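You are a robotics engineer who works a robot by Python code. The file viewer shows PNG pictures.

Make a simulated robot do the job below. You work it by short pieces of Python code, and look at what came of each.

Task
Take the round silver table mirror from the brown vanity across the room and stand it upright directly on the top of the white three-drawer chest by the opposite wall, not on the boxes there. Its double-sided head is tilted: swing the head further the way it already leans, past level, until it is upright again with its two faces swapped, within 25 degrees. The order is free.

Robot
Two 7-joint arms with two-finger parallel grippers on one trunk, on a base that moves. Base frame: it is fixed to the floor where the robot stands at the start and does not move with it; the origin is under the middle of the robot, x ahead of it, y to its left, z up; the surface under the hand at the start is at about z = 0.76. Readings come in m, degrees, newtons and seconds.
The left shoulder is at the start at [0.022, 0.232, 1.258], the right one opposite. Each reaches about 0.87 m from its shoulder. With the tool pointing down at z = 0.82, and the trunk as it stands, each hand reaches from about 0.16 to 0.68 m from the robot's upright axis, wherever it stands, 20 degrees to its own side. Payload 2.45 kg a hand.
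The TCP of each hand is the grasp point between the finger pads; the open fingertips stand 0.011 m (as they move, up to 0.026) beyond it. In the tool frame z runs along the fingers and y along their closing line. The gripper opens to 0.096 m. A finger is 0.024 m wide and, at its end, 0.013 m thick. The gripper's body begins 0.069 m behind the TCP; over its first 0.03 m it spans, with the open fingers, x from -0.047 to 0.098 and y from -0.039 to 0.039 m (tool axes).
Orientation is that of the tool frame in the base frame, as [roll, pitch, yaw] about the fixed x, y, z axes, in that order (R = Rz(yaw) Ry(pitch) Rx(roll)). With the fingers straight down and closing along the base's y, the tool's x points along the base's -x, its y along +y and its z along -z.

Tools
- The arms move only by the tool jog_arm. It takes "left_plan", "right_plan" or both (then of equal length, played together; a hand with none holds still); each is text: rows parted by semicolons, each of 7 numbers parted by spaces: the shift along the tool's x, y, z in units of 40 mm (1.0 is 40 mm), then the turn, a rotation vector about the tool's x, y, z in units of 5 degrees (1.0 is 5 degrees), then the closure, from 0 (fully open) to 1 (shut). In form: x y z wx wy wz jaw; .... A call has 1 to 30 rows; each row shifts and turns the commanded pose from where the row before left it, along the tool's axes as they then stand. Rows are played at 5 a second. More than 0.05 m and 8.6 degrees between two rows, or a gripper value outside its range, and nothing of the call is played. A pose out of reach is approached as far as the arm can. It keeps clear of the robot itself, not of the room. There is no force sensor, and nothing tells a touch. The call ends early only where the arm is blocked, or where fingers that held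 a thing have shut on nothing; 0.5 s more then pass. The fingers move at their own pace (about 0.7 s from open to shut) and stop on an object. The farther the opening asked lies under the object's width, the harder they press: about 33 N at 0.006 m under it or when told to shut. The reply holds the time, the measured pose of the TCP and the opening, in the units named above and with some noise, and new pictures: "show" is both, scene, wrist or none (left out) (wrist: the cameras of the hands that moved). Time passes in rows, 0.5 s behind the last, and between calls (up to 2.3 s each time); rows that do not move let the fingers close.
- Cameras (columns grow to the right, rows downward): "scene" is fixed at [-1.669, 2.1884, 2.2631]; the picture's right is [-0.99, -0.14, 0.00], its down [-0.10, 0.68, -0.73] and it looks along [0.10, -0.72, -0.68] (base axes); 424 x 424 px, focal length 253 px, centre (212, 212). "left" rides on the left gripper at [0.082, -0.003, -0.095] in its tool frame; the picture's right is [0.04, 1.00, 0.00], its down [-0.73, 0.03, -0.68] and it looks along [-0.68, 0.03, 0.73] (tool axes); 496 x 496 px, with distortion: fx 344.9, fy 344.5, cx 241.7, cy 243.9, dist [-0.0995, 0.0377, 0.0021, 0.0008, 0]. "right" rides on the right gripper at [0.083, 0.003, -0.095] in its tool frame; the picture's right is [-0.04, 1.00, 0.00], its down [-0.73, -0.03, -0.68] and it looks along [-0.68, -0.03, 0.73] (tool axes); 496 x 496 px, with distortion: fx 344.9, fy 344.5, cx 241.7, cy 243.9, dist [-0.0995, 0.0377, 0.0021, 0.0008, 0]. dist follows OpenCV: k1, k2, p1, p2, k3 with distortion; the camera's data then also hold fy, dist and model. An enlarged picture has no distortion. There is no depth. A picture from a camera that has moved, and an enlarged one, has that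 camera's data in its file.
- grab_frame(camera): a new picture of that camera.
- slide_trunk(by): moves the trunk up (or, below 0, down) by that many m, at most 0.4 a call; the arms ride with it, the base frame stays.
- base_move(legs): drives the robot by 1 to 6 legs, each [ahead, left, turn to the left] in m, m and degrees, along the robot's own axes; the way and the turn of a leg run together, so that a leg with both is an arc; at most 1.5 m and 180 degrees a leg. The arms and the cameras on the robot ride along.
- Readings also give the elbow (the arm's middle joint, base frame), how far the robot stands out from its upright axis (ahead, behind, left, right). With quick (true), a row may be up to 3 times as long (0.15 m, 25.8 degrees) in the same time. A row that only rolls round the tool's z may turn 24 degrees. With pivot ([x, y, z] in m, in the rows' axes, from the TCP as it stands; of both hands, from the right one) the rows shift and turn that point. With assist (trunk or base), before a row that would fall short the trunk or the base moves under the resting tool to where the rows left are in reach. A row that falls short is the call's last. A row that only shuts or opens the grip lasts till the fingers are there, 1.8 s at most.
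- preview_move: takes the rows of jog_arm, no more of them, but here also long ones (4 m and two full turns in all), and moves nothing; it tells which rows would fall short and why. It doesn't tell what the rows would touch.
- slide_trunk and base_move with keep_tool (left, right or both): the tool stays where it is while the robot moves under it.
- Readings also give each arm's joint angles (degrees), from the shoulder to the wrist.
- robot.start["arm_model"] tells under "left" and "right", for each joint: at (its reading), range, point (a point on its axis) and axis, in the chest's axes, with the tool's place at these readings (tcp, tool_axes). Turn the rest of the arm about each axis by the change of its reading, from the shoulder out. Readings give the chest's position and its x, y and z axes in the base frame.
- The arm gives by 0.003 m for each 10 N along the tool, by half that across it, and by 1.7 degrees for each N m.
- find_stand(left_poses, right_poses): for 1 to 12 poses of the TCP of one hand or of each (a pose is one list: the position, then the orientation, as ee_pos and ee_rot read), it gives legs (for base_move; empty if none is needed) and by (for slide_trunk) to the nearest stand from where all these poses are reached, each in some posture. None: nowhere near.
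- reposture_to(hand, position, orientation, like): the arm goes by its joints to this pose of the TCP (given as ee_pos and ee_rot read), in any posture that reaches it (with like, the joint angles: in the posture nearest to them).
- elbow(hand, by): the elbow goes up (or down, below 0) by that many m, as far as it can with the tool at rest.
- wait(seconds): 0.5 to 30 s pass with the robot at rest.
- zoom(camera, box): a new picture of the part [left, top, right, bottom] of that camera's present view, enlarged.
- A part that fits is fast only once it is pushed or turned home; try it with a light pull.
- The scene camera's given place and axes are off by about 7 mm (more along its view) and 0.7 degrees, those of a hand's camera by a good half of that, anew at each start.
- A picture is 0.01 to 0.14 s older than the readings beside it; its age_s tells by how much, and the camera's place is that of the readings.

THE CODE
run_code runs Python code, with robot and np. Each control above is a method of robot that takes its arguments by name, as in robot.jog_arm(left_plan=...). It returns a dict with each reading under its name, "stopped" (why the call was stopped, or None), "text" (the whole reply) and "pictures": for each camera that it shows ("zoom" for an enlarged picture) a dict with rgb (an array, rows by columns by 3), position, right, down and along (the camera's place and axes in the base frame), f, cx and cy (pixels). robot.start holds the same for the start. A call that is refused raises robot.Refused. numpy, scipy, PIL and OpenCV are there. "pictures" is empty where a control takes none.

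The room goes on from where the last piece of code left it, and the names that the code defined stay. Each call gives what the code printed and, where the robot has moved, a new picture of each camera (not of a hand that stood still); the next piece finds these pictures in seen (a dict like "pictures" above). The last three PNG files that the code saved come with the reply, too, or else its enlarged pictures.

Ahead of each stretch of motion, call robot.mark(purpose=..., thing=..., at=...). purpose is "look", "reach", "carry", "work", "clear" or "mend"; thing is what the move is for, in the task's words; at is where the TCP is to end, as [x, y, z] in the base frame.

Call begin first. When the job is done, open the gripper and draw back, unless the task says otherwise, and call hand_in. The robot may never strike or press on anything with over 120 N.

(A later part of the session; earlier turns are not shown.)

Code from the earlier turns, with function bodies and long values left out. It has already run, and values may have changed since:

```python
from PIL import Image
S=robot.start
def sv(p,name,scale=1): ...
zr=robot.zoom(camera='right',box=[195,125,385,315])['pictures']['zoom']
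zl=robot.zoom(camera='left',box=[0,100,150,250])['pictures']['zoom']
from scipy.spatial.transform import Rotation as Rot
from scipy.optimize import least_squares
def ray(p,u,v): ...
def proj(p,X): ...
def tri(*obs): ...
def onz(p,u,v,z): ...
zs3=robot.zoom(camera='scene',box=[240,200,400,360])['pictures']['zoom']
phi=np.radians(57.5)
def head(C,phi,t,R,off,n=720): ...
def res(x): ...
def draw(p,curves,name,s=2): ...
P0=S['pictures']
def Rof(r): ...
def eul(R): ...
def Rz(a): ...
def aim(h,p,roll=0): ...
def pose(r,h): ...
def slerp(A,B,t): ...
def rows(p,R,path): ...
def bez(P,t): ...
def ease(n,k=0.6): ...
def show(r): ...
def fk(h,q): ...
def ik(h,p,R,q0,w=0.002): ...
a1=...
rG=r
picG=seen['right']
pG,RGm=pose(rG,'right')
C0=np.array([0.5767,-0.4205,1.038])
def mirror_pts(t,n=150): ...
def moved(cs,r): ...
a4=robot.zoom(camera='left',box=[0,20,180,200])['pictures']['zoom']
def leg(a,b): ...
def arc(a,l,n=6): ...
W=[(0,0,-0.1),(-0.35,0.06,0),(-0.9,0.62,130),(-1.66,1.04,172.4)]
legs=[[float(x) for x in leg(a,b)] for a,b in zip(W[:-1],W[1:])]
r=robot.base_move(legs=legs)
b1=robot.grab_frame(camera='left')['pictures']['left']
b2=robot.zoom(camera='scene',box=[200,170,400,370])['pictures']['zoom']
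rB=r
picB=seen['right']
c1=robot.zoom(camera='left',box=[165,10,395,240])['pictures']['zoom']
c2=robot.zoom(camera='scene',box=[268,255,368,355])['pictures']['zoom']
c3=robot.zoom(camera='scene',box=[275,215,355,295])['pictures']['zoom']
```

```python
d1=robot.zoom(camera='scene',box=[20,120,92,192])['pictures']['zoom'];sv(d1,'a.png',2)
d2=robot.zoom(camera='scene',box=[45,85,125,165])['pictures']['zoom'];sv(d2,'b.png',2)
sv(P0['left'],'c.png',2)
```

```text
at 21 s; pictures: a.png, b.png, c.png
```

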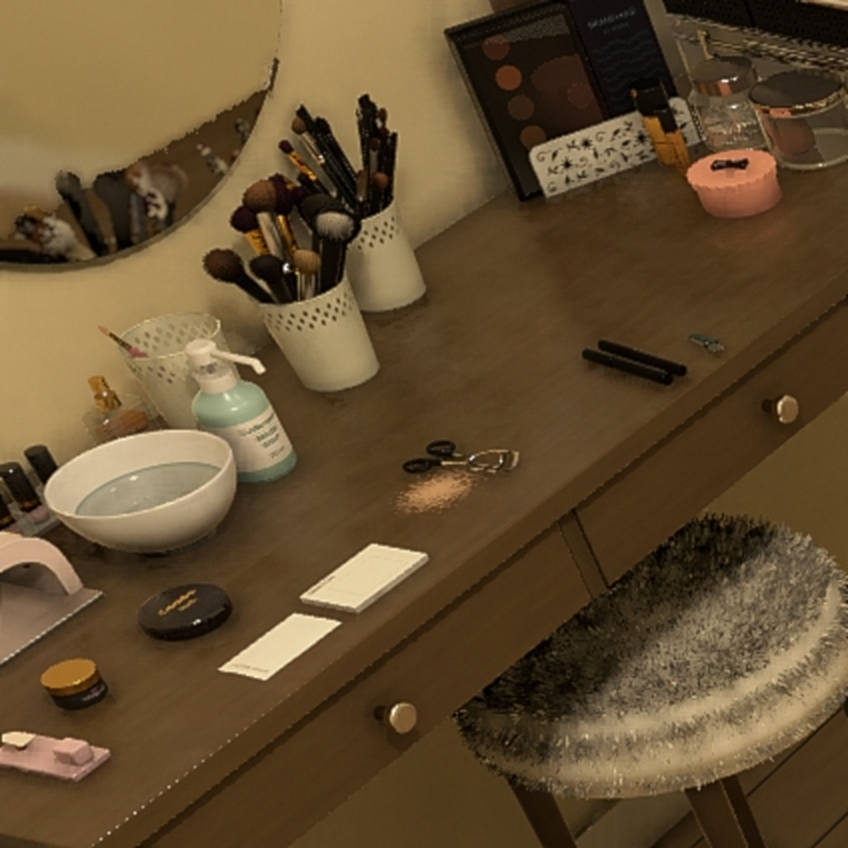

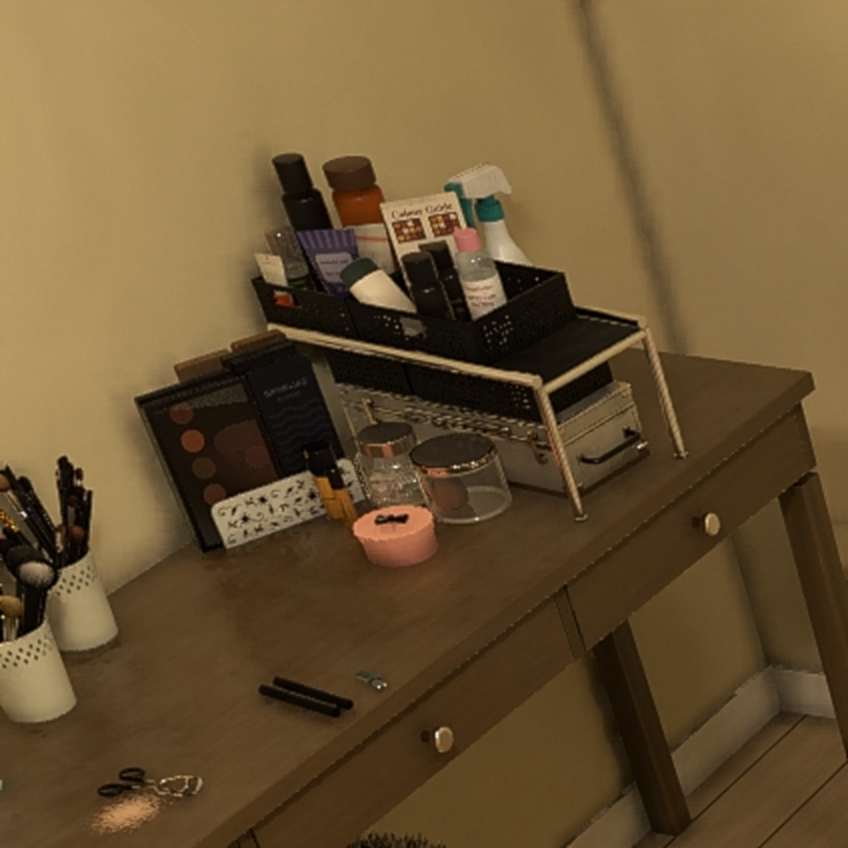

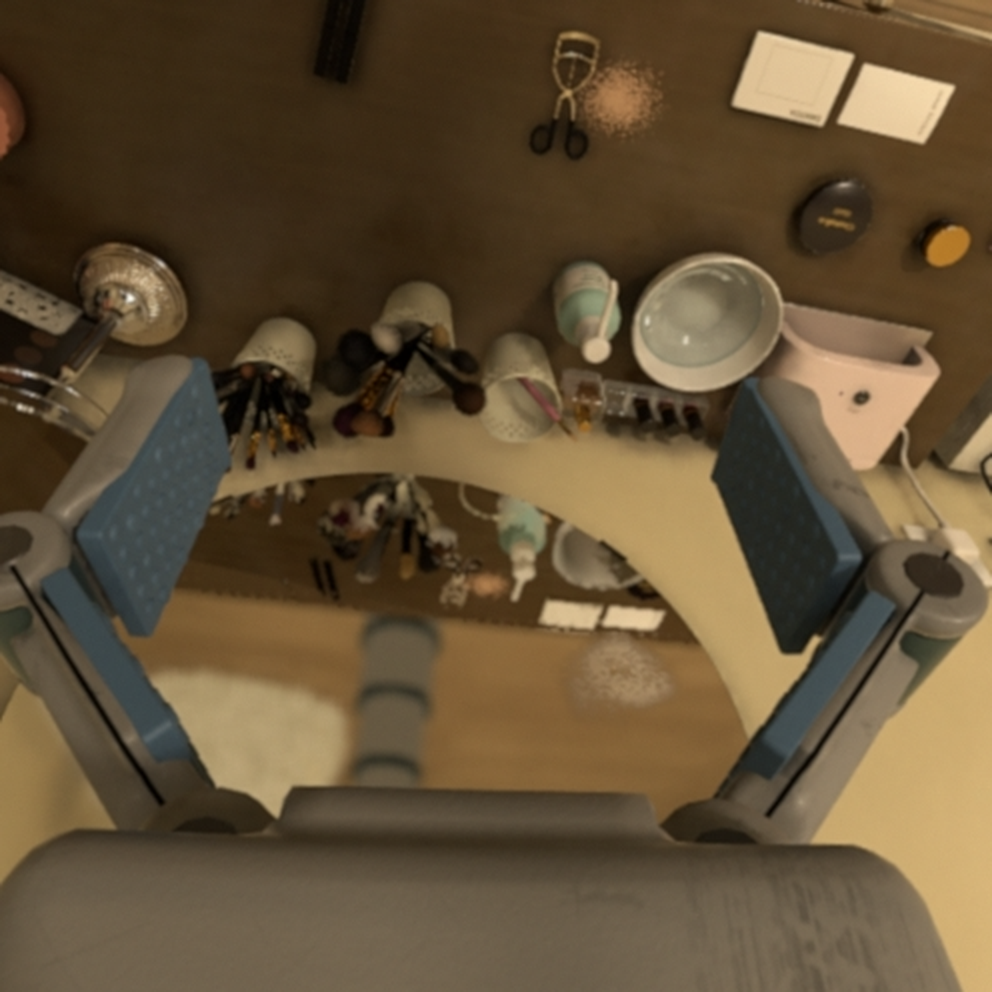

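```python
def corr(p,e):
    q=dict(p);M=np.stack([p['right'],p['down'],p['along']],1)
    q['position']=p['position']+M@e[:3];M=M@Rot.from_rotvec(e[3:]).as_matrix()
    q['right'],q['down'],q['along']=M.T;return q
L0,R0=P0['left'],P0['right']
OB={
'stemtop':[('r',zr,430,464),('r',a1,465,410),('l',zl,249,576)],
'pan':[('r',zr,178,467),('r',a1,151,190),('r',picG,234,461),('l',zl,55,576),('s',d1,508,77)],
'star1':[('r',zr,148,272),('l',zl,155,369),('s',d1,564,167)],
'star2':[('r',zr,81,261),('l',zl,41,346),('s',d1,588,148)],
'palc':[('r',a1,346,407),('s',d1,445,31)],
'bow':[('r',R0,431,145),('s',d1,730,165)],
'pen':[('r',R0,842,91),('l',L0,331,78),('s',d1,592,350)],
'k1':[('l',L0,865,64),('s',d1,341,622)],'k2':[('l',L0,955,85),('s',d1,265,680)],'k3':[('l',L0,923,143),('s',d1,219,669)],'k4':[('l',L0,838,123),('s',d1,295,613)],
'bs':[('l',c1,155,924),('s',c2,720,514)],
'fs':[('l',c1,105,316),('s',zs3,262,528)],
'box':[('l',c1,716,438),('s',c3,259,511)],
'boxt':[('l',c1,693,921),('s',c3,642,451),('r',picB,870,103)],
'boxt2':[('l',c1,750,571),('s',c3,319,399)],
'kn1':[('l',c1,440,233),('s',zs3,245,452)],
'kn2':[('l',c1,424,156),('s',zs3,220,517)],
'kn3':[('l',c1,411,93),('s',c2,76,463)],
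'kn5':[('l',c1,956,171),('s',c3,102,506)],
'kn6':[('l',c1,867,107),('s',c3,58,641)],
'dr':[('l',c1,210,97),('s',c2,64,668)],
'bb':[('l',b1,876,458),('s',c3,725,229)],
}
def bundle(OB):
    names=list(OB);X0=np.array([tri(*[(p,u/2,v/2) for c,p,u,v in OB[n]])[0] for n in names])
    sig=np.r_[[.003]*3,[.005]*3,[.003]*3,[.005]*3,[.005,.005,.01],[.008]*3]
    def f(x):
        E=dict(zip('lrs',x[:18].reshape(3,6)));X=x[18:].reshape(-1,3);out=[x[:18]/sig]
        for n,Xi in zip(names,X):
            for c,p,u,v in OB[n]:
                o,d=ray(corr(p,E[c]),u/2,v/2);out.append(np.cross(Xi-o,d)/0.001)
        return np.concatenate(out)
    s=least_squares(f,np.r_[np.zeros(18),X0.ravel()])
    cov=np.linalg.inv(s.jac.T@s.jac);sd=np.sqrt(np.diag(cov))
    print(s.x[:18].reshape(3,6),np.sqrt(np.mean(s.fun[18:]**2)))
    for i,n in enumerate(names):print(n,s.x[18+3*i:21+3*i],sd[18+3*i:21+3*i])
    return dict(zip('lrs',s.x[:18].reshape(3,6))),dict(zip(names,s.x[18:].reshape(-1,3)))
E,XX=bundle(OB)
```

```text
[[ 0.0004  0.0005  0.0026 -0.0042 -0.0003 -0.0029]
 [-0.0002 -0.0024  0.0001  0.0011 -0.0031 -0.002 ]
 [-0.0002  0.     -0.0076  0.001  -0.0024 -0.0088]] 0.4000682785712633
stemtop [ 0.5755 -0.4208  0.9234] [0.0014 0.0026 0.0019]
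pan [ 0.6011 -0.5038  0.8889] [0.0014 0.0028 0.0018]
star1 [ 0.5886 -0.5177  0.7832] [0.0018 0.003  0.0024]
star2 [ 0.574  -0.5425  0.7953] [0.0018 0.003  0.0024]
palc [ 0.6311 -0.4775  0.9479] [0.0021 0.0029 0.0019]
bow [ 0.3899 -0.5149  0.8024] [0.0017 0.0028 0.0023]
pen [ 0.3658 -0.1871  0.7667] [0.0016 0.0024 0.0018]
k1 [0.3295 0.2782 0.7605] [0.0017 0.0023 0.002 ]
k2 [0.3404 0.3675 0.7598] [0.0017 0.0024 0.002 ]
k3 [0.3898 0.3599 0.7606] [0.0018 0.0024 0.002 ]
k4 [0.3787 0.2718 0.7605] [0.0017 0.0024 0.002 ]
bs [-2.4584  1.3367  0.6818] [0.0027 0.0029 0.0031]
fs [-2.0653  1.2873  0.6817] [0.0017 0.0025 0.0034]
box [-2.1585  0.9776  0.6848] [0.0021 0.0031 0.0042]
boxt [-2.3685  1.0013  0.8296] [0.0019 0.003  0.0019]
boxt2 [-2.1618  0.9911  0.8311] [0.0021 0.003  0.0038]
kn1 [-2.0741  1.1132  0.5753] [0.0018 0.0027 0.0041]
kn2 [-2.0745  1.1132  0.3911] [0.0019 0.003  0.0049]
kn3 [-2.0752  1.113   0.1848] [0.0022 0.0032 0.0062]
kn5 [-2.1181  0.7683  0.3925] [0.0024 0.0048 0.0068]
kn6 [-2.1188  0.7697  0.1906] [0.0026 0.0051 0.0081]
dr [-2.0778  1.2743  0.0815] [0.0023 0.003  0.0066]
bb [-2.5492  0.6434  0.6813] [0.0039 0.005  0.0043]
at 21 s; pictures: none, as the robot has not moved
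```

```python
H=171.8
RP=aim(H+30,20); spot=np.array([-2.235,1.165,0.796])
Cloc=RGm.T@(np.array([0.576,-0.4208,1.036])-pG); aloc=RGm.T@np.array([np.cos(phi),np.sin(phi),0])
def frame(p,R):
    C=p+R@Cloc;a=R@aloc;a[2]=0;a/=np.linalg.norm(a);nf=np.array([-a[1],a[0],0]);return C,a,nf
Z=np.array([0,0,1.])
def pushpose(psi,C,a,nf,rho=0.066,lat=0.018):
    h0=np.degrees(np.arctan2(-a[1],-a[0]))
    s=np.clip((psi-30)/130,0,1);s=s*s*(3-2*s)
    R=aim(h0+40*s,50-10*s)
    T=C+lat*a+rho*(np.cos(np.radians(psi))*Z+np.sin(np.radians(psi))*nf)
    return T-0.018*R[:,2],R
def box(x,y,z,st=0.004):
    g=np.meshgrid(*[np.linspace(l,h,int((h-l)/st)+2) for l,h in (x,y,z)]);return np.stack([k.ravel() for k in g],1)
parts={'tip':box((-.012,.012),(-.012,.012),(-.012,.026)),'knuckle':box((-.014,.014),(-.025,.025),(-.028,-.008)),'links':box((-.014,.014),(-.034,.034),(-.069,-.028)),
'body':box((-.047,.035),(-.05,.05),(-.16,-.069),.01),'cam':box((.035,.105),(-.02,.02),(-.125,-.075),.01),'wrist':box((-.055,.055),(-.055,.055),(-.26,-.16),.015)}
def discdist(P,C,a,nf,th):
    th=np.radians(th);up=np.cos(th)*Z+np.sin(th)*nf;n=np.cross(a,up);d=P-C
    rr=np.hypot(d@a,d@up)-0.088;hh=abs(d@n)-0.006
    return np.min(np.where((rr<0)&(hh<0),np.maximum(rr,hh),np.hypot(np.maximum(rr,0),np.maximum(hh,0))))
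from scipy.spatial import cKDTree
C,a,nf=frame(spot,RP);print(C,a,nf)
RH=np.vstack([v@RP.T+spot for v in parts.values()]);tree=cKDTree(RH)
print('head-right hand',min(discdist(RH,C,a,nf,t) for t in range(15,200,5)))
cp=np.array(rB['chest position']);cR=np.array(rB['chest axes']).T
q=np.array(rB['left_joint angles']);th=15
pl,Rl=pose(rB,'left');p1,R1=pushpose(-22,C,a,nf)
for t in np.linspace(0,1,10): q,e=ik('left',cR.T@(pl+(p1-pl)*t-cp),cR.T@slerp(Rl,R1,t),q)
for psi in list(range(-22,163,16))+[162]:
    p,R=pushpose(psi,C,a,nf);W_={k:v@R.T+p for k,v in parts.items()};A=np.vstack(list(W_.values()))
    th=max(th,psi)
    while discdist(A,C,a,nf,th)<0:th+=1
    q,e=ik('left',cR.T@(p-cp),cR.T@R,q)
    print(psi,th,{k:round(discdist(v,C,a,nf,th),3) for k,v in W_.items()},'RH',tree.query(A)[0].min().round(3),'zmin',A[:,2].min().round(3),q.round(0),round(e,3))
print(ik('right',cR.T@(spot-cp),cR.T@RP,np.array(rB['right_joint angles'])))
```

```text
[-2.2377  1.1634  0.9577] [ 0.1648 -0.9863  0.    ] [0.9863 0.1648 0.    ]
head-right hand 0.01915468002822528
-22 15 {'tip': np.float64(0.019), 'knuckle': np.float64(0.012), 'links': np.float64(0.018), 'body': np.float64(0.058), 'cam': np.float64(0.066), 'wrist': np.float64(0.149)} RH 0.157 zmin 1.005 [ 107.   23. -127.   90.  -90.   17. -172.] 0.558
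-6 15 {'tip': np.float64(0.002), 'knuckle': np.float64(0.002), 'links': np.float64(0.022), 'body': np.float64(0.062), 'cam': np.float64(0.068), 'wrist': np.float64(0.152)} RH 0.155 zmin 1.009 [ 107.   24. -126.   93.  -90.   19. -172.] 0.498
10 31 {'tip': np.float64(0.0), 'knuckle': np.float64(0.008), 'links': np.float64(0.027), 'body': np.float64(0.065), 'cam': np.float64(0.071), 'wrist': np.float64(0.156)} RH 0.148 zmin 1.009 [ 107.   24. -125.   95.  -90.   20. -172.] 0.433
26 48 {'tip': np.float64(0.0), 'knuckle': np.float64(0.014), 'links': np.float64(0.033), 'body': np.float64(0.069), 'cam': np.float64(0.074), 'wrist': np.float64(0.159)} RH 0.137 zmin 1.003 [ 107.   25. -125.   97.  -90.   20. -172.] 0.367
42 64 {'tip': np.float64(0.001), 'knuckle': np.float64(0.021), 'links': np.float64(0.039), 'body': np.float64(0.071), 'cam': np.float64(0.074), 'wrist': np.float64(0.159)} RH 0.122 zmin 0.993 [ 106.   25. -125.   98.  -90.   19. -172.] 0.28
58 78 {'tip': np.float64(0.0), 'knuckle': np.float64(0.023), 'links': np.float64(0.04), 'body': np.float64(0.068), 'cam': np.float64(0.07), 'wrist': np.float64(0.154)} RH 0.105 zmin 0.979 [ 103.   26. -123.   98.  -90.   20. -172.] 0.124
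74 93 {'tip': np.float64(0.001), 'knuckle': np.float64(0.024), 'links': np.float64(0.038), 'body': np.float64(0.06), 'cam': np.float64(0.068), 'wrist': np.float64(0.148)} RH 0.086 zmin 0.962 [ 100.   26. -122.   99. -100.   19. -161.] 0.0
90 111 {'tip': np.float64(0.001), 'knuckle': np.float64(0.02), 'links': np.float64(0.032), 'body': np.float64(0.054), 'cam': np.float64(0.069), 'wrist': np.float64(0.143)} RH 0.068 zmin 0.944 [  90.   30. -112.  101. -124.   28. -141.] 0.0
106 127 {'tip': np.float64(0.0), 'knuckle': np.float64(0.018), 'links': np.float64(0.027), 'body': np.float64(0.052), 'cam': np.float64(0.07), 'wrist': np.float64(0.138)} RH 0.052 zmin 0.925 [  81.   30. -106.  103. -140.   35. -128.] 0.0
122 142 {'tip': np.float64(0.001), 'knuckle': np.float64(0.016), 'links': np.float64(0.024), 'body': np.float64(0.047), 'cam': np.float64(0.071), 'wrist': np.float64(0.128)} RH 0.038 zmin 0.907 [  75.   30. -102.  102. -150.   40. -120.] 0.0
138 157 {'tip': np.float64(0.0), 'knuckle': np.float64(0.014), 'links': np.float64(0.021), 'body': np.float64(0.034), 'cam': np.float64(0.071), 'wrist': np.float64(0.111)} RH 0.029 zmin 0.89 [  71.   29.  -99.  100. -156.   43. -115.] 0.0
154 176 {'tip': np.float64(0.001), 'knuckle': np.float64(0.008), 'links': np.float64(0.012), 'body': np.float64(0.01), 'cam': np.float64(0.068), 'wrist': np.float64(0.089)} RH 0.026 zmin 0.878 [  69.   28.  -98.   97. -159.   43. -113.] 0.0
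Traceback (most recent call last):
  File "code15", line 33, in <module>
    while discdist(A,C,a,nf,th)<0:th+=1
          ~~~~~~~~^^^^^^^^^^^^^
  File "code15", line 20, in discdist
    rr=np.hypot(d@a,d@up)-0.088;hh=abs(d@n)-0.006
       ~~~~~~~~^^^^^^^^^^
<run_path>.BrokenOff: this piece has run for an hour
at 21 s; pictures: none, as the robot has not moved
```

```python
import time
def pushpose(psi,C,a,nf,rho=0.066,lat=0.012,roll=0):
    h0=np.degrees(np.arctan2(-a[1],-a[0]))
    s=np.clip((psi+10)/165,0,1);s=s*s*(3-2*s)
    R=aim(h0+15+35*s,65-32*s,roll)
    T=C+lat*a+rho*(np.cos(np.radians(psi))*Z+np.sin(np.radians(psi))*nf)
    return T-0.018*R[:,2],R
t0=time.time()
q=np.array(rB['left_joint angles']);th=15
pl,Rl=pose(rB,'left');p1,R1=pushpose(-22,C,a,nf)
for t in np.linspace(0,1,8): q,e=ik('left',cR.T@(pl+(p1-pl)*t-cp),cR.T@slerp(Rl,R1,t),q)
for psi in list(range(-22,163,16))+[158]:
    p,R=pushpose(psi,C,a,nf);W_={k:v@R.T+p for k,v in parts.items()};A=np.vstack(list(W_.values()))
    th=max(th,psi)
    for _ in range(40):
        if discdist(A,C,a,nf,th)>=0:break
        th+=1
    q,e=ik('left',cR.T@(p-cp),cR.T@R,q)
    print(psi,th,{k:round(float(discdist(v,C,a,nf,th)),3) for k,v in W_.items()},'RH',[round(float(tree.query(W_[k])[0].min()),3) for k in ('tip','body','cam')],q.round(0),round(e,3))
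    if time.time()-t0>60:break
print(ik('right',cR.T@(spot-cp),cR.T@RP,np.array(rB['right_joint angles'])))
```

```text
-22 15 {'tip': 0.017, 'knuckle': 0.009, 'links': 0.016, 'body': 0.057, 'cam': 0.064, 'wrist': 0.148} RH [0.157, 0.211, 0.221] [  95.   19. -104.   78.  -90.   53. -172.] 0.249
-6 15 {'tip': 0.001, 'knuckle': 0.002, 'links': 0.022, 'body': 0.063, 'cam': 0.069, 'wrist': 0.154} RH [0.155, 0.207, 0.218] [  95.   20. -102.   80.  -90.   54. -172.] 0.175
10 32 {'tip': 0.001, 'knuckle': 0.008, 'links': 0.028, 'body': 0.068, 'cam': 0.074, 'wrist': 0.159} RH [0.148, 0.198, 0.206] [  94.   21. -101.   83.  -90.   55. -172.] 0.055
26 48 {'tip': 0.0, 'knuckle': 0.015, 'links': 0.034, 'body': 0.072, 'cam': 0.078, 'wrist': 0.163} RH [0.137, 0.183, 0.189] [  94.   23. -101.   88.  -94.   52. -165.] 0.0
42 64 {'tip': 0.001, 'knuckle': 0.021, 'links': 0.04, 'body': 0.075, 'cam': 0.08, 'wrist': 0.165} RH [0.121, 0.163, 0.167] [  92.   25. -102.   95. -104.   49. -153.] 0.0
58 78 {'tip': 0.001, 'knuckle': 0.024, 'links': 0.042, 'body': 0.073, 'cam': 0.078, 'wrist': 0.163} RH [0.104, 0.139, 0.143] [  89.   27. -101.  100. -118.   48. -138.] 0.0
74 92 {'tip': 0.0, 'knuckle': 0.024, 'links': 0.039, 'body': 0.069, 'cam': 0.077, 'wrist': 0.16} RH [0.085, 0.113, 0.118] [  83.   28. -100.  104. -133.   50. -126.] 0.0
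90 110 {'tip': 0.001, 'knuckle': 0.023, 'links': 0.037, 'body': 0.068, 'cam': 0.079, 'wrist': 0.158} RH [0.067, 0.086, 0.094] [  77.   28.  -98.  106. -147.   53. -116.] 0.0
106 126 {'tip': 0.0, 'knuckle': 0.022, 'links': 0.035, 'body': 0.066, 'cam': 0.081, 'wrist': 0.154} RH [0.051, 0.062, 0.073] [  71.   27.  -97.  106. -159.   55. -108.] 0.0
122 141 {'tip': 0.0, 'knuckle': 0.021, 'links': 0.033, 'body': 0.062, 'cam': 0.082, 'wrist': 0.147} RH [0.039, 0.041, 0.057] [  80.   23. -111.  104. -164.   54.  -90.] 0.07
138 156 {'tip': 0.0, 'knuckle': 0.02, 'links': 0.03, 'body': 0.052, 'cam': 0.082, 'wrist': 0.131} RH [0.029, 0.027, 0.045] [  94.   12. -131.  100. -164.   52.  -66.] 0.159
154 175 {'tip': 0.0, 'knuckle': 0.015, 'links': 0.023, 'body': 0.029, 'cam': 0.082, 'wrist': 0.107} RH [0.026, 0.02, 0.045] [  97.    5. -139.   97. -164.   50.  -55.] 0.189
158 180 {'tip': 0.001, 'knuckle': 0.014, 'links': 0.021, 'body': 0.023, 'cam': 0.081, 'wrist': 0.1} RH [0.028, 0.022, 0.044] [  96.    7. -137.   96. -164.   49.  -59.] 0.192
(array([ 31.9977,  17.3652, -60.9746,  67.9077, -34.5263, -13.2774,
        75.725 ]), np.float64(0.00015299192327753418))
at 21 s; pictures: none, as the robot has not moved
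```

```python
def pushpose(psi,C,a,nf,rho=0.064):
    h0=np.degrees(np.arctan2(-a[1],-a[0]))
    s=np.clip((psi+10)/165,0,1);s=s*s*(3-2*s)
    R=aim(h0+15+22*s,65-33*s,-25+35*s)
    T=C+(0.012+0.014*s)*a+rho*(np.cos(np.radians(psi))*Z+np.sin(np.radians(psi))*nf)
    return T-0.018*R[:,2],R
def ik3(h,p,R,q0,j3):
    def f(q):
        a_,B,_=fk(h,q);return np.r_[(a_-p)*10,Rot.from_matrix(B.T@R).as_rotvec()*2,(q[2]-j3)*0.01]
    s=least_squares(f,q0,max_nfev=40);return s.x,np.linalg.norm(s.fun)
s_=np.linspace(np.pi,2*np.pi,60);yk=np.vstack([C+0.095*(np.outer(np.cos(s_),a)+np.outer(np.sin(s_),Z)),C+0.106*a])
t0=time.time();th=15
for psi in [-22,10,60,110,140,158]:
    p,R=pushpose(psi,C,a,nf);W_={k:v@R.T+p for k,v in parts.items()};A=np.vstack(list(W_.values()))
    th=max(th,psi)
    for _ in range(40):
        if discdist(A,C,a,nf,th)>=0:break
        th+=1
    print(psi,th,{k:round(float(discdist(v,C,a,nf,th)),3) for k,v in W_.items()},'RH',[round(float(tree.query(W_[k])[0].min()),3) for k in ('tip','body','cam')],'yoke',cKDTree(A).query(yk)[0].min().round(3),'zmin',A[:,2].min().round(3))
    q=np.array([90,25,-100,95,-110,50,-150.])
    for j3 in (-100,-80,-60):
        q,e=ik3('left',cR.T@(p-cp),cR.T@R,q,j3);print('    ',q.round(0),round(e,3),fk('left',q)[2][3])
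    if time.time()-t0>60:break
path=[(*pushpose(psi,C,a,nf),1) for psi in np.linspace(-22,158,19)]
print(robot.preview_move(left_plan=rows(pl,Rl,path))['text'])
```

```text
-22 15 {'tip': 0.015, 'knuckle': 0.008, 'links': 0.017, 'body': 0.055, 'cam': 0.061, 'wrist': 0.146} RH [0.156, 0.213, 0.198] yoke 0.088 zmin 1.003
     [  93.   18. -100.   70.  -82.   57. -161.] 0.0 [0.3525 0.3126 0.011 ]
     [  81.   18.  -80.   70.  -98.   69. -161.] 0.0 [ 0.3495  0.3124 -0.0454]
     [  70.   14.  -60.   70. -114.   80. -165.] 0.0 [ 0.3414  0.293  -0.0996]
10 33 {'tip': 0.0, 'knuckle': 0.009, 'links': 0.028, 'body': 0.067, 'cam': 0.073, 'wrist': 0.158} RH [0.148, 0.201, 0.189] yoke 0.086 zmin 1.007
     [  93.   21. -100.   81.  -88.   55. -152.] 0.0 [0.3473 0.332  0.0147]
     [  80.   21.  -80.   81. -102.   68. -154.] 0.0 [ 0.3438  0.3318 -0.05  ]
     [  68.   17.  -60.   81. -116.   81. -158.] 0.0 [ 0.3336  0.3096 -0.1129]
60 79 {'tip': 0.0, 'knuckle': 0.024, 'links': 0.04, 'body': 0.071, 'cam': 0.078, 'wrist': 0.162} RH [0.103, 0.142, 0.141] yoke 0.075 zmin 0.975
     [  87.   29. -100.  100. -116.   45. -135.] 0.0 [ 0.3312  0.3752 -0.0222]
     [  71.   29.  -80.  100. -122.   58. -144.] 0.0 [ 0.3171  0.375  -0.0957]
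     [  56.   24.  -60.  100. -129.   71. -154.] 0.0 [ 0.2949  0.3501 -0.1679]
110 132 {'tip': 0.001, 'knuckle': 0.018, 'links': 0.028, 'body': 0.058, 'cam': 0.076, 'wrist': 0.146} RH [0.049, 0.075, 0.093] yoke 0.056 zmin 0.91
     [  73.   32. -100.  106. -158.   42. -118.] 0.0 [ 0.309   0.3929 -0.093 ]
     [  57.   32.  -80.  106. -154.   48. -137.] 0.0 [ 0.2775  0.3926 -0.1616]
     [  41.   27.  -60.  106. -153.   55. -155.] 0.0 [ 0.2385  0.3682 -0.2278]
140 160 {'tip': 0.0, 'knuckle': 0.013, 'links': 0.019, 'body': 0.039, 'cam': 0.07, 'wrist': 0.122} RH [0.03, 0.055, 0.083] yoke 0.039 zmin 0.869
     [  68.   32. -100.  101. -173.   39. -114.] 0.0 [ 0.3004  0.3901 -0.1202]
     [  52.   32.  -80.  101. -167.   42. -135.] 0.0 [ 0.2644  0.3899 -0.1833]
     [  37.   27.  -60.  101. -163.   46. -156.] 0.0 [ 0.2223  0.3664 -0.2435]
158 179 {'tip': 0.001, 'knuckle': 0.007, 'links': 0.01, 'body': 0.013, 'cam': 0.065, 'wrist': 0.099} RH [0.031, 0.056, 0.078] yoke 0.02 zmin 0.857
     [  67.   31. -100.   97. -174.   36. -113.] 0.0 [ 0.3004  0.3865 -0.1247]
     [  52.   31.  -80.   97. -167.   38. -136.] 0.0 [ 0.2652  0.3862 -0.1853]
     [  38.   26.  -60.   97. -162.   42. -158.] 0.0 [ 0.2246  0.3636 -0.2431]
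every row is in reach
at 21 s; pictures: scene
```

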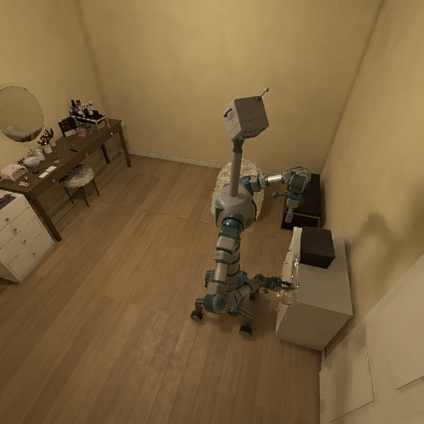

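```python
def pushpose(psi,C,a,nf,rho=0.064):
    h0=np.degrees(np.arctan2(-a[1],-a[0]))
    s=np.clip((psi+10)/165,0,1);s=s*s*(3-2*s)
    R=aim(h0+18+32*s,65-20*s,-28+38*s)
    T=C+(0.012+0.012*s)*a+rho*(np.cos(np.radians(psi))*Z+np.sin(np.radians(psi))*nf)
    return T-0.018*R[:,2],R
t0=time.time();th=15
for psi in [-28,10,60,110,140,158]:
    p,R=pushpose(psi,C,a,nf);W_={k:v@R.T+p for k,v in parts.items()};A=np.vstack(list(W_.values()))
    th=max(th,psi)
    for _ in range(40):
        if discdist(A,C,a,nf,th)>=0:break
        th+=1
    print(psi,th,{k:round(float(discdist(v,C,a,nf,th)),3) for k,v in W_.items()},'RH',[round(float(tree.query(W_[k])[0].min()),3) for k in ('tip','body','cam')],'yoke',cKDTree(A).query(yk)[0].min().round(3),'zmin',A[:,2].min().round(3))
    q=np.array([90,25,-100,95,-110,50,-150.])
    for j3 in (-100,-70):
        q,e=ik3('left',cR.T@(p-cp),cR.T@R,q,j3);print('    ',q.round(0),round(e,3))
    if time.time()-t0>60:break
pr,Rr=pose(rB,'right')
hov=spot+[0,0,0.015]
p1,R1=pushpose(-28,C,a,nf);pL=p1+[0,0,0.10]+0.06*a
ts=ease(13,0.8)
pathR=[(bez([pr,pr+[-0.1,-0.1,0],hov+[0,0,0.09],hov],t),slerp(Rr,RP,t),1) for t in ts]
pathL=[(bez([pl,(pl+pL)/2+[0,-0.04,0.06],pL],t),slerp(Rl,R1,t),0) for t in ts]
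for (p,R,_),(p2,R2,_) in zip(pathR,pathL):
    A=np.vstack([v@R2.T+p2 for v in parts.values()]);print(round(discdist(A,*frame(p,R),15),3),end=' ')
print(robot.preview_move(left_plan=rows(pl,Rl,pathL),right_plan=rows(pr,Rr,pathR))['text'])
def camat(h,p,R):
    p0,R0_=pose(S,h);c=dict(P0[h]);M=R@R0_.T
    c['position']=p+M@(c['position']-p0)
    for k in ('right','down','along'):c[k]=M@c[k]
    return c
print(proj(camat('left',pL,R1),[C,C+0.087*Z,spot-0.114*Z]))
```

```text
-28 15 {'tip': 0.02, 'knuckle': 0.014, 'links': 0.016, 'body': 0.051, 'cam': 0.057, 'wrist': 0.142} RH [0.156, 0.213, 0.193] yoke 0.088 zmin 1.0
     [  92.   17. -100.   70.  -84.   57. -155.] 0.0
     [  75.   16.  -70.   70. -107.   74. -157.] 0.0
10 33 {'tip': 0.001, 'knuckle': 0.01, 'links': 0.028, 'body': 0.067, 'cam': 0.073, 'wrist': 0.158} RH [0.148, 0.202, 0.185] yoke 0.086 zmin 1.007
     [  93.   21. -100.   82.  -90.   56. -144.] 0.0
     [  74.   19.  -70.   82. -111.   76. -148.] 0.0
60 79 {'tip': 0.001, 'knuckle': 0.026, 'links': 0.042, 'body': 0.076, 'cam': 0.083, 'wrist': 0.168} RH [0.103, 0.144, 0.137] yoke 0.08 zmin 0.975
     [  88.   25. -100.   99. -115.   53. -126.] 0.0
     [  65.   23.  -70.   99. -127.   73. -139.] 0.0
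110 129 {'tip': 0.0, 'knuckle': 0.024, 'links': 0.037, 'body': 0.069, 'cam': 0.086, 'wrist': 0.156} RH [0.05, 0.073, 0.088] yoke 0.064 zmin 0.921
     [  78.   26. -100.  104. -145.   57. -114.] 0.0
     [  53.   24.  -70.  104. -152.   70. -137.] 0.0
140 160 {'tip': 0.0, 'knuckle': 0.017, 'links': 0.026, 'body': 0.04, 'cam': 0.08, 'wrist': 0.117} RH [0.03, 0.046, 0.07] yoke 0.041 zmin 0.893
     [  73.   24. -100.  100. -153.   57. -114.] 0.0
     [  49.   23.  -70.  100. -160.   66. -139.] 0.0
158 181 {'tip': 0.001, 'knuckle': 0.008, 'links': 0.012, 'body': 0.008, 'cam': 0.07, 'wrist': 0.085} RH [0.03, 0.043, 0.071] yoke 0.022 zmin 0.883
     [  72.   24. -100.   96. -154.   54. -116.] 0.0
     [  49.   22.  -70.   96. -160.   63. -140.] 0.0
0.19 0.182 0.17 0.156 0.141 0.126 0.111 0.097 0.085 0.075 0.069 0.067 0.068 every row is in reach
[[ 186.8519   26.1332]
 [ 144.8685  110.2661]
 [ 256.5892 -119.9752]]
at 21 s; pictures: scene
```

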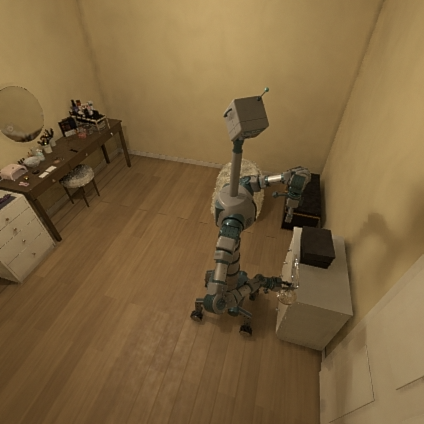

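```python
pathL=[(p,R,0.5*t) for (p,R,_),t in zip(pathL,ts)]
robot.mark(purpose='carry',thing='round silver table mirror',at=spot.tolist())
r=robot.jog_arm(left_plan=rows(pl,Rl,pathL),right_plan=rows(pr,Rr,pathR));show(r)
e1=robot.zoom(camera='right',box=[246,0,496,250])['pictures']['zoom']
e2=robot.zoom(camera='scene',box=[275,225,365,315])['pictures']['zoom']
edge=np.linspace(XX['bs'],XX['bb'],150);edge2=np.linspace(XX['bs'],XX['fs'],100)
draw(corr(e1,E['r']),[edge,edge2],'a.png');sv(e2,'b.png',2)
rH=r
```

```text
time: 25.0
left_ee_pos: [-2.2519, 1.0787, 1.1313]
left_ee_rot: [-167.8, 22.0, -32.3]
left_width: 0.0477
left_joint angles: [91.8, 27.9, -80.5, 80.7, -90.3, 75.0, -153.6]
left_elbow: [-2.0303, 0.7416, 1.2669]
right_ee_pos: [-2.2377, 1.1648, 0.8097]
right_ee_rot: [-179.6, 69.7, 22.3]
right_width: 0.0137
right_joint angles: [30.2, 18.2, -57.2, 72.9, -20.4, -15.0, 58.8]
right_elbow: [-1.7902, 1.3973, 0.9747]
left joints allow a turn about the tool's z of: [10.0, -320.0]
right joints allow a turn about the tool's z of: [230.0, -320.0]
trunk travel left (down, up): [-0.424, 0.142]
robot x, y, heading: [-1.6403, 1.0577, 171.8]
stands out: [0.644, 0.306, 0.441, 0.397]
chest position: [-1.648, 1.0579, 1.2555]
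chest axes: [[-0.9893, 0.1446, -0.0173], [-0.1447, -0.9895, -0.0002], [-0.0172, 0.0024, 0.9998]]
at 25 s; pictures: scene, right, left, a.png, b.png
```

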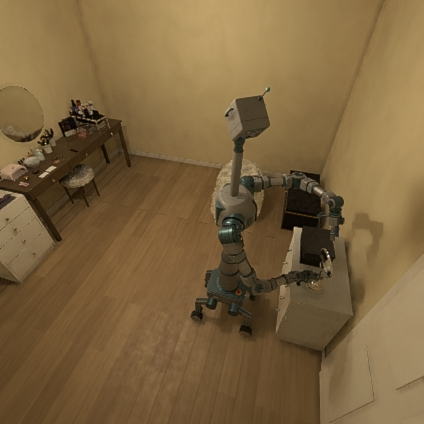

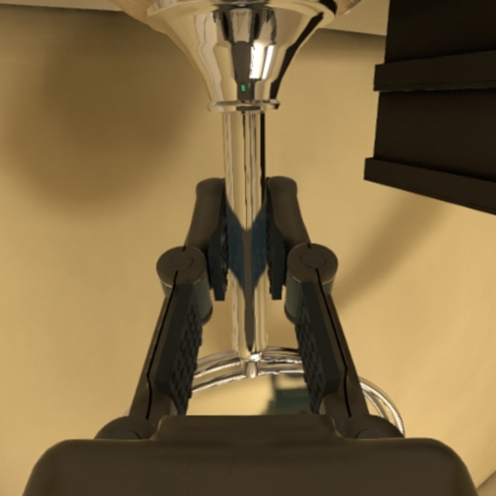

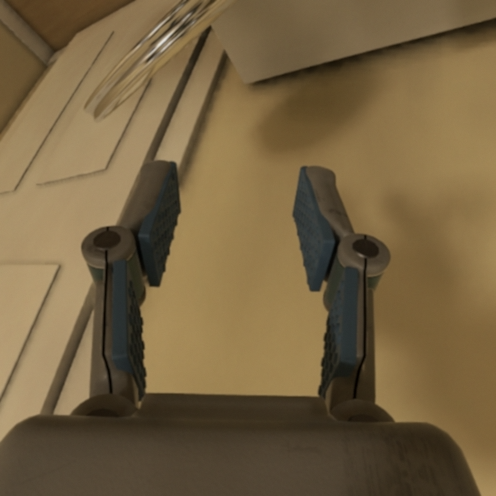

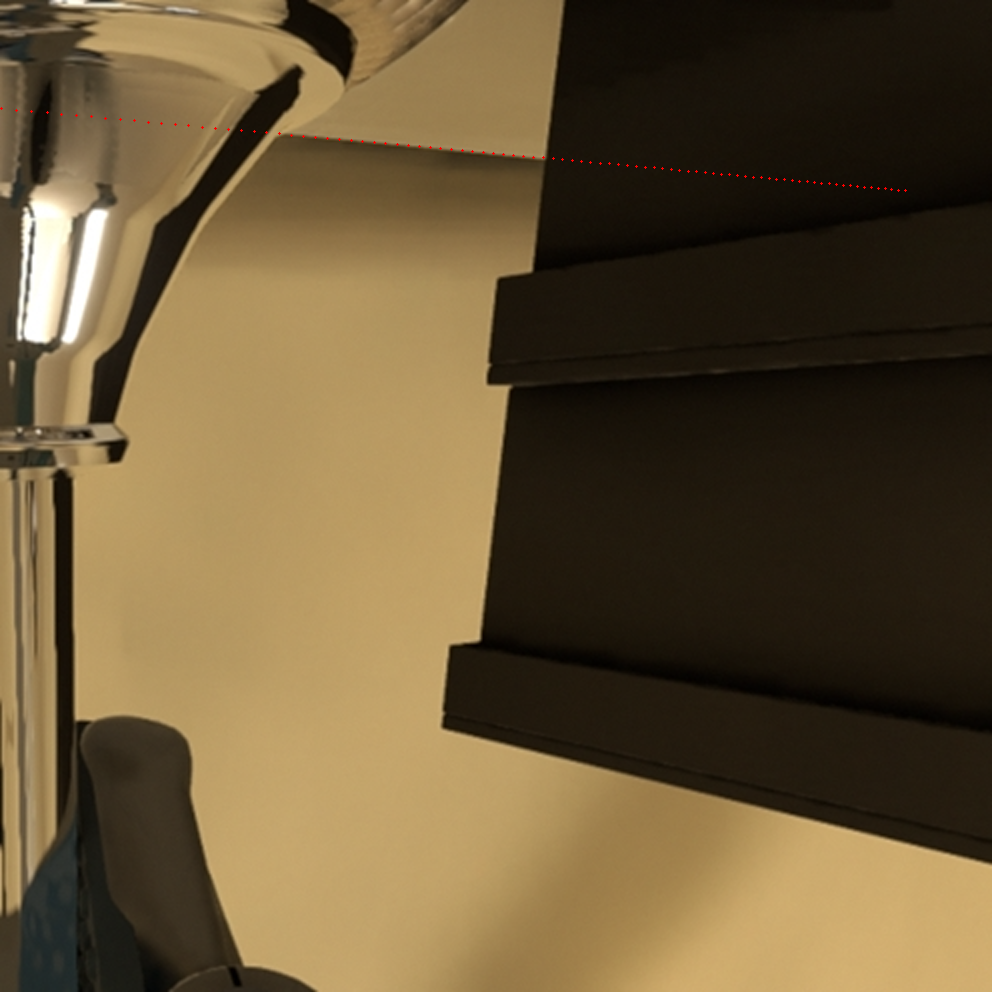

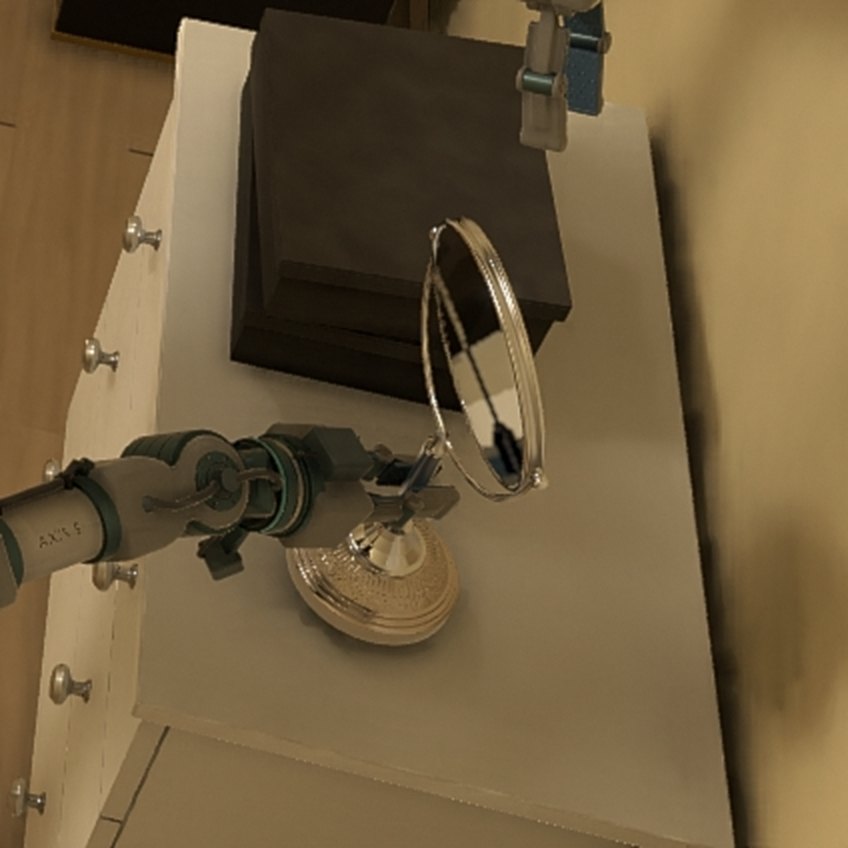

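```python
p,R=pose(r,'right')
path=[(p+np.array([0,0,-0.0165])*t,R,1) for t in (0.45,0.8,1.0)]
r=robot.jog_arm(right_plan=rows(p,R,path));show(r)
e2=robot.zoom(camera='scene',box=[275,225,365,315])['pictures']['zoom']
e3=robot.zoom(camera='left',box=[50,0,270,220])['pictures']['zoom']
def model(C,a,nf,th,n=150):
    s=np.linspace(0,2*np.pi,n);t=np.radians(th);up=np.cos(t)*Z+np.sin(t)*nf;nn=np.cross(a,up)
    ring=0.087*(np.outer(np.cos(s),a)+np.outer(np.sin(s),up))
    return [C+ring+0.005*nn,C+ring-0.005*nn,(C+0.094*(np.outer(np.cos(s),a)+np.outer(np.sin(s),Z)))[n//2:]]
C,a,nf=frame(*pose(r,'right'));print(C,a)
draw(corr(e2,E['s']),model(C,a,nf,15,80),'a.png');draw(corr(e3,E['l']),model(C,a,nf,15),'b.png')
rD=r
```

```text
time: 26.2
left_ee_pos: [-2.2516, 1.0786, 1.1315]
left_ee_rot: [-167.8, 22.0, -32.3]
left_width: 0.0477
left_joint angles: [91.8, 27.9, -80.5, 80.7, -90.2, 75.0, -153.6]
left_elbow: [-2.0303, 0.7416, 1.2669]
right_ee_pos: [-2.2364, 1.1661, 0.7938]
right_ee_rot: [-179.8, 70.0, 22.0]
right_width: 0.0137
right_joint angles: [28.5, 15.9, -54.2, 69.1, -23.4, -11.7, 58.4]
right_elbow: [-1.786, 1.3859, 0.968]
right joints allow a turn about the tool's z of: [250.0, -320.0]
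trunk travel left (down, up): [-0.424, 0.142]
robot x, y, heading: [-1.6403, 1.0577, 171.8]
stands out: [0.643, 0.306, 0.441, 0.385]
chest position: [-1.6475, 1.0578, 1.2555]
chest axes: [[-0.9893, 0.1447, -0.0168], [-0.1447, -0.9895, -0.0002], [-0.0167, 0.0023, 0.9999]]
[-2.239   1.1643  0.9555] [ 0.165  -0.9863  0.    ]
at 26 s; pictures: scene, right, a.png, b.png
```

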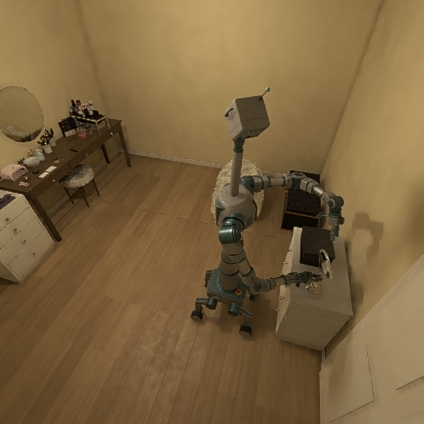

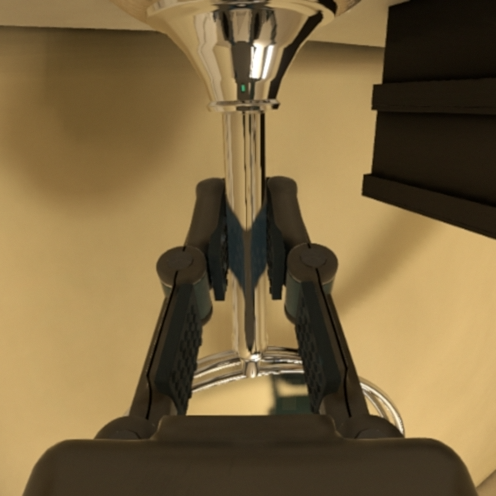

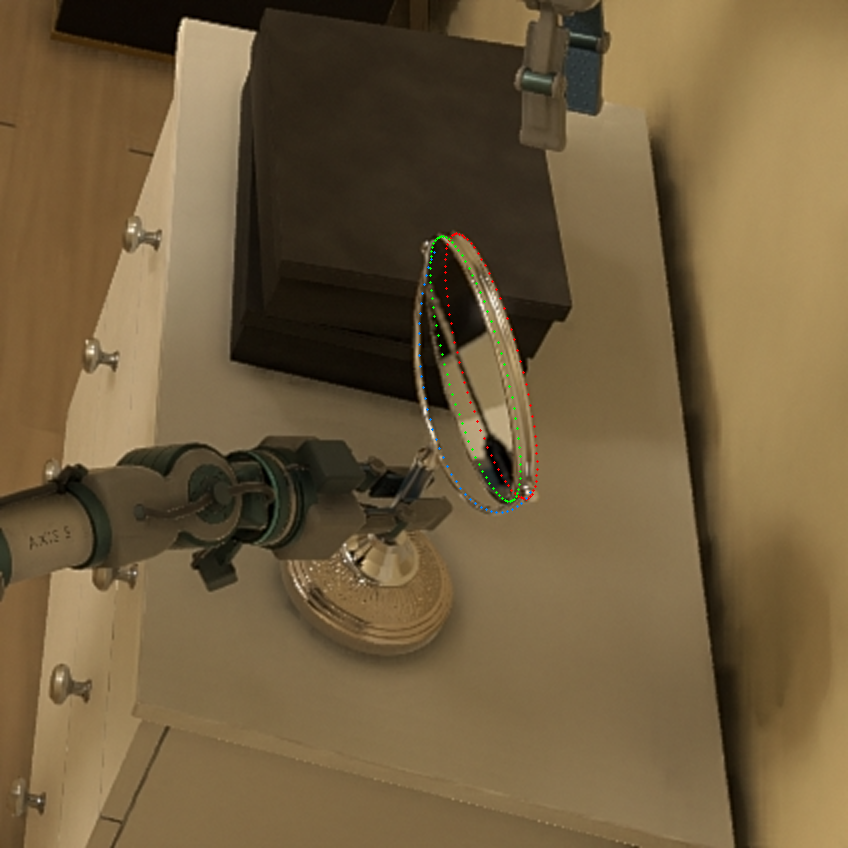

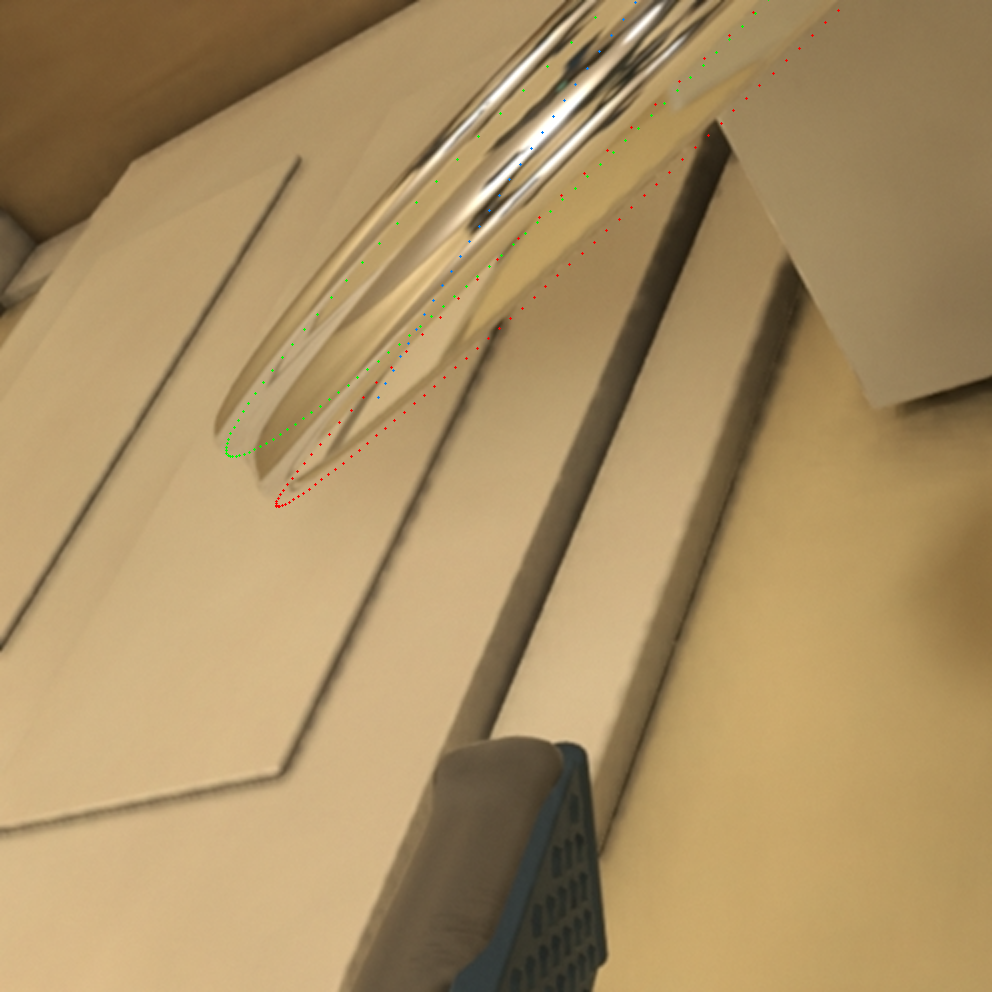

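```python
C=C+0.001*nf
def pushpose(psi,C,a,nf,rho=0.064):
    h0=np.degrees(np.arctan2(-a[1],-a[0]))
    s=np.clip((psi+10)/165,0,1);s=s*s*(3-2*s)
    R=aim(h0+18+32*s,65-23*s,-28+34*s)
    T=C+(0.012+0.016*s)*a+rho*(np.cos(np.radians(psi))*Z+np.sin(np.radians(psi))*nf)
    return T-0.018*R[:,2],R
pl,Rl=pose(r,'left');p1,R1=pushpose(-16,C,a,nf)
path=[(bez([pl,p1-0.03*nf+0.02*Z+0.01*a,p1],t),slerp(Rl,R1,t),min(1,0.5+t*1.2)) for t in ease(6)]
print([round(float(discdist(np.vstack([v@R.T+p for v in parts.values()]),C,a,nf,15)),3) for p,R,_ in path])
full=[(*pushpose(psi,C,a,nf),1) for psi in np.linspace(-8,158,20)]
pv=robot.preview_move(left_plan=rows(pl,Rl,path+full));print(pv['text'])
if 'every row' in pv['text']:
    robot.mark(purpose='reach',thing="mirror's double-sided head",at=p1.tolist())
    r=robot.jog_arm(left_plan=rows(pl,Rl,path));print(r['stopped'],pose(r,'left')[0]-p1)
    if r['stopped'] is None and np.linalg.norm(pose(r,'left')[0]-p1)<0.006:
        robot.mark(purpose='work',thing="mirror's double-sided head",at=pushpose(158,C,a,nf)[0].tolist())
        path=[(*pushpose(-16+76*t,C,a,nf),1) for t in ease(9,0.4)]
        r=robot.jog_arm(left_plan=rows(*pose(r,'left'),path));show(r);print(pose(r,'left')[0]-path[-1][0])
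        e2=robot.zoom(camera='scene',box=[275,220,365,310])['pictures']['zoom']
        draw(corr(e2,E['s']),model(C,a,nf,79,60),'a.png')
        sv(robot.grab_frame(camera='right')['pictures']['right'],'b.png')
```

```text
[0.068, 0.048, 0.036, 0.024, 0.011, 0.003]
every row is in reach
None [-0.0014  0.0006  0.0005]
time: 29.9
left_ee_pos: [-2.172, 1.1476, 1.0017]
left_ee_rot: [-170.1, 32.9, -32.1]
left_width: 0.0
left_joint angles: [80.8, 26.9, -91.1, 101.3, -121.3, 58.4, -125.2]
left_elbow: [-2.0259, 0.7499, 1.2028]
right_ee_pos: [-2.2361, 1.1664, 0.7937]
right_ee_rot: [-179.8, 69.8, 22.1]
right_width: 0.0137
right_joint angles: [28.6, 15.9, -54.4, 69.0, -23.2, -11.8, 58.5]
right_elbow: [-1.7905, 1.3857, 0.967]
left joints allow a turn about the tool's z of: [80.0, -340.0]
trunk travel left (down, up): [-0.424, 0.142]
robot x, y, heading: [-1.6403, 1.0577, 171.8]
stands out: [0.642, 0.306, 0.421, 0.385]
chest position: [-1.6472, 1.0574, 1.2555]
chest axes: [[-0.9894, 0.1446, -0.0163], [-0.1447, -0.9895, 0.0001], [-0.0161, 0.0024, 0.9999]]
[ 0.0019 -0.0004 -0.0007]
at 30 s; pictures: scene, left, a.png, b.png
```

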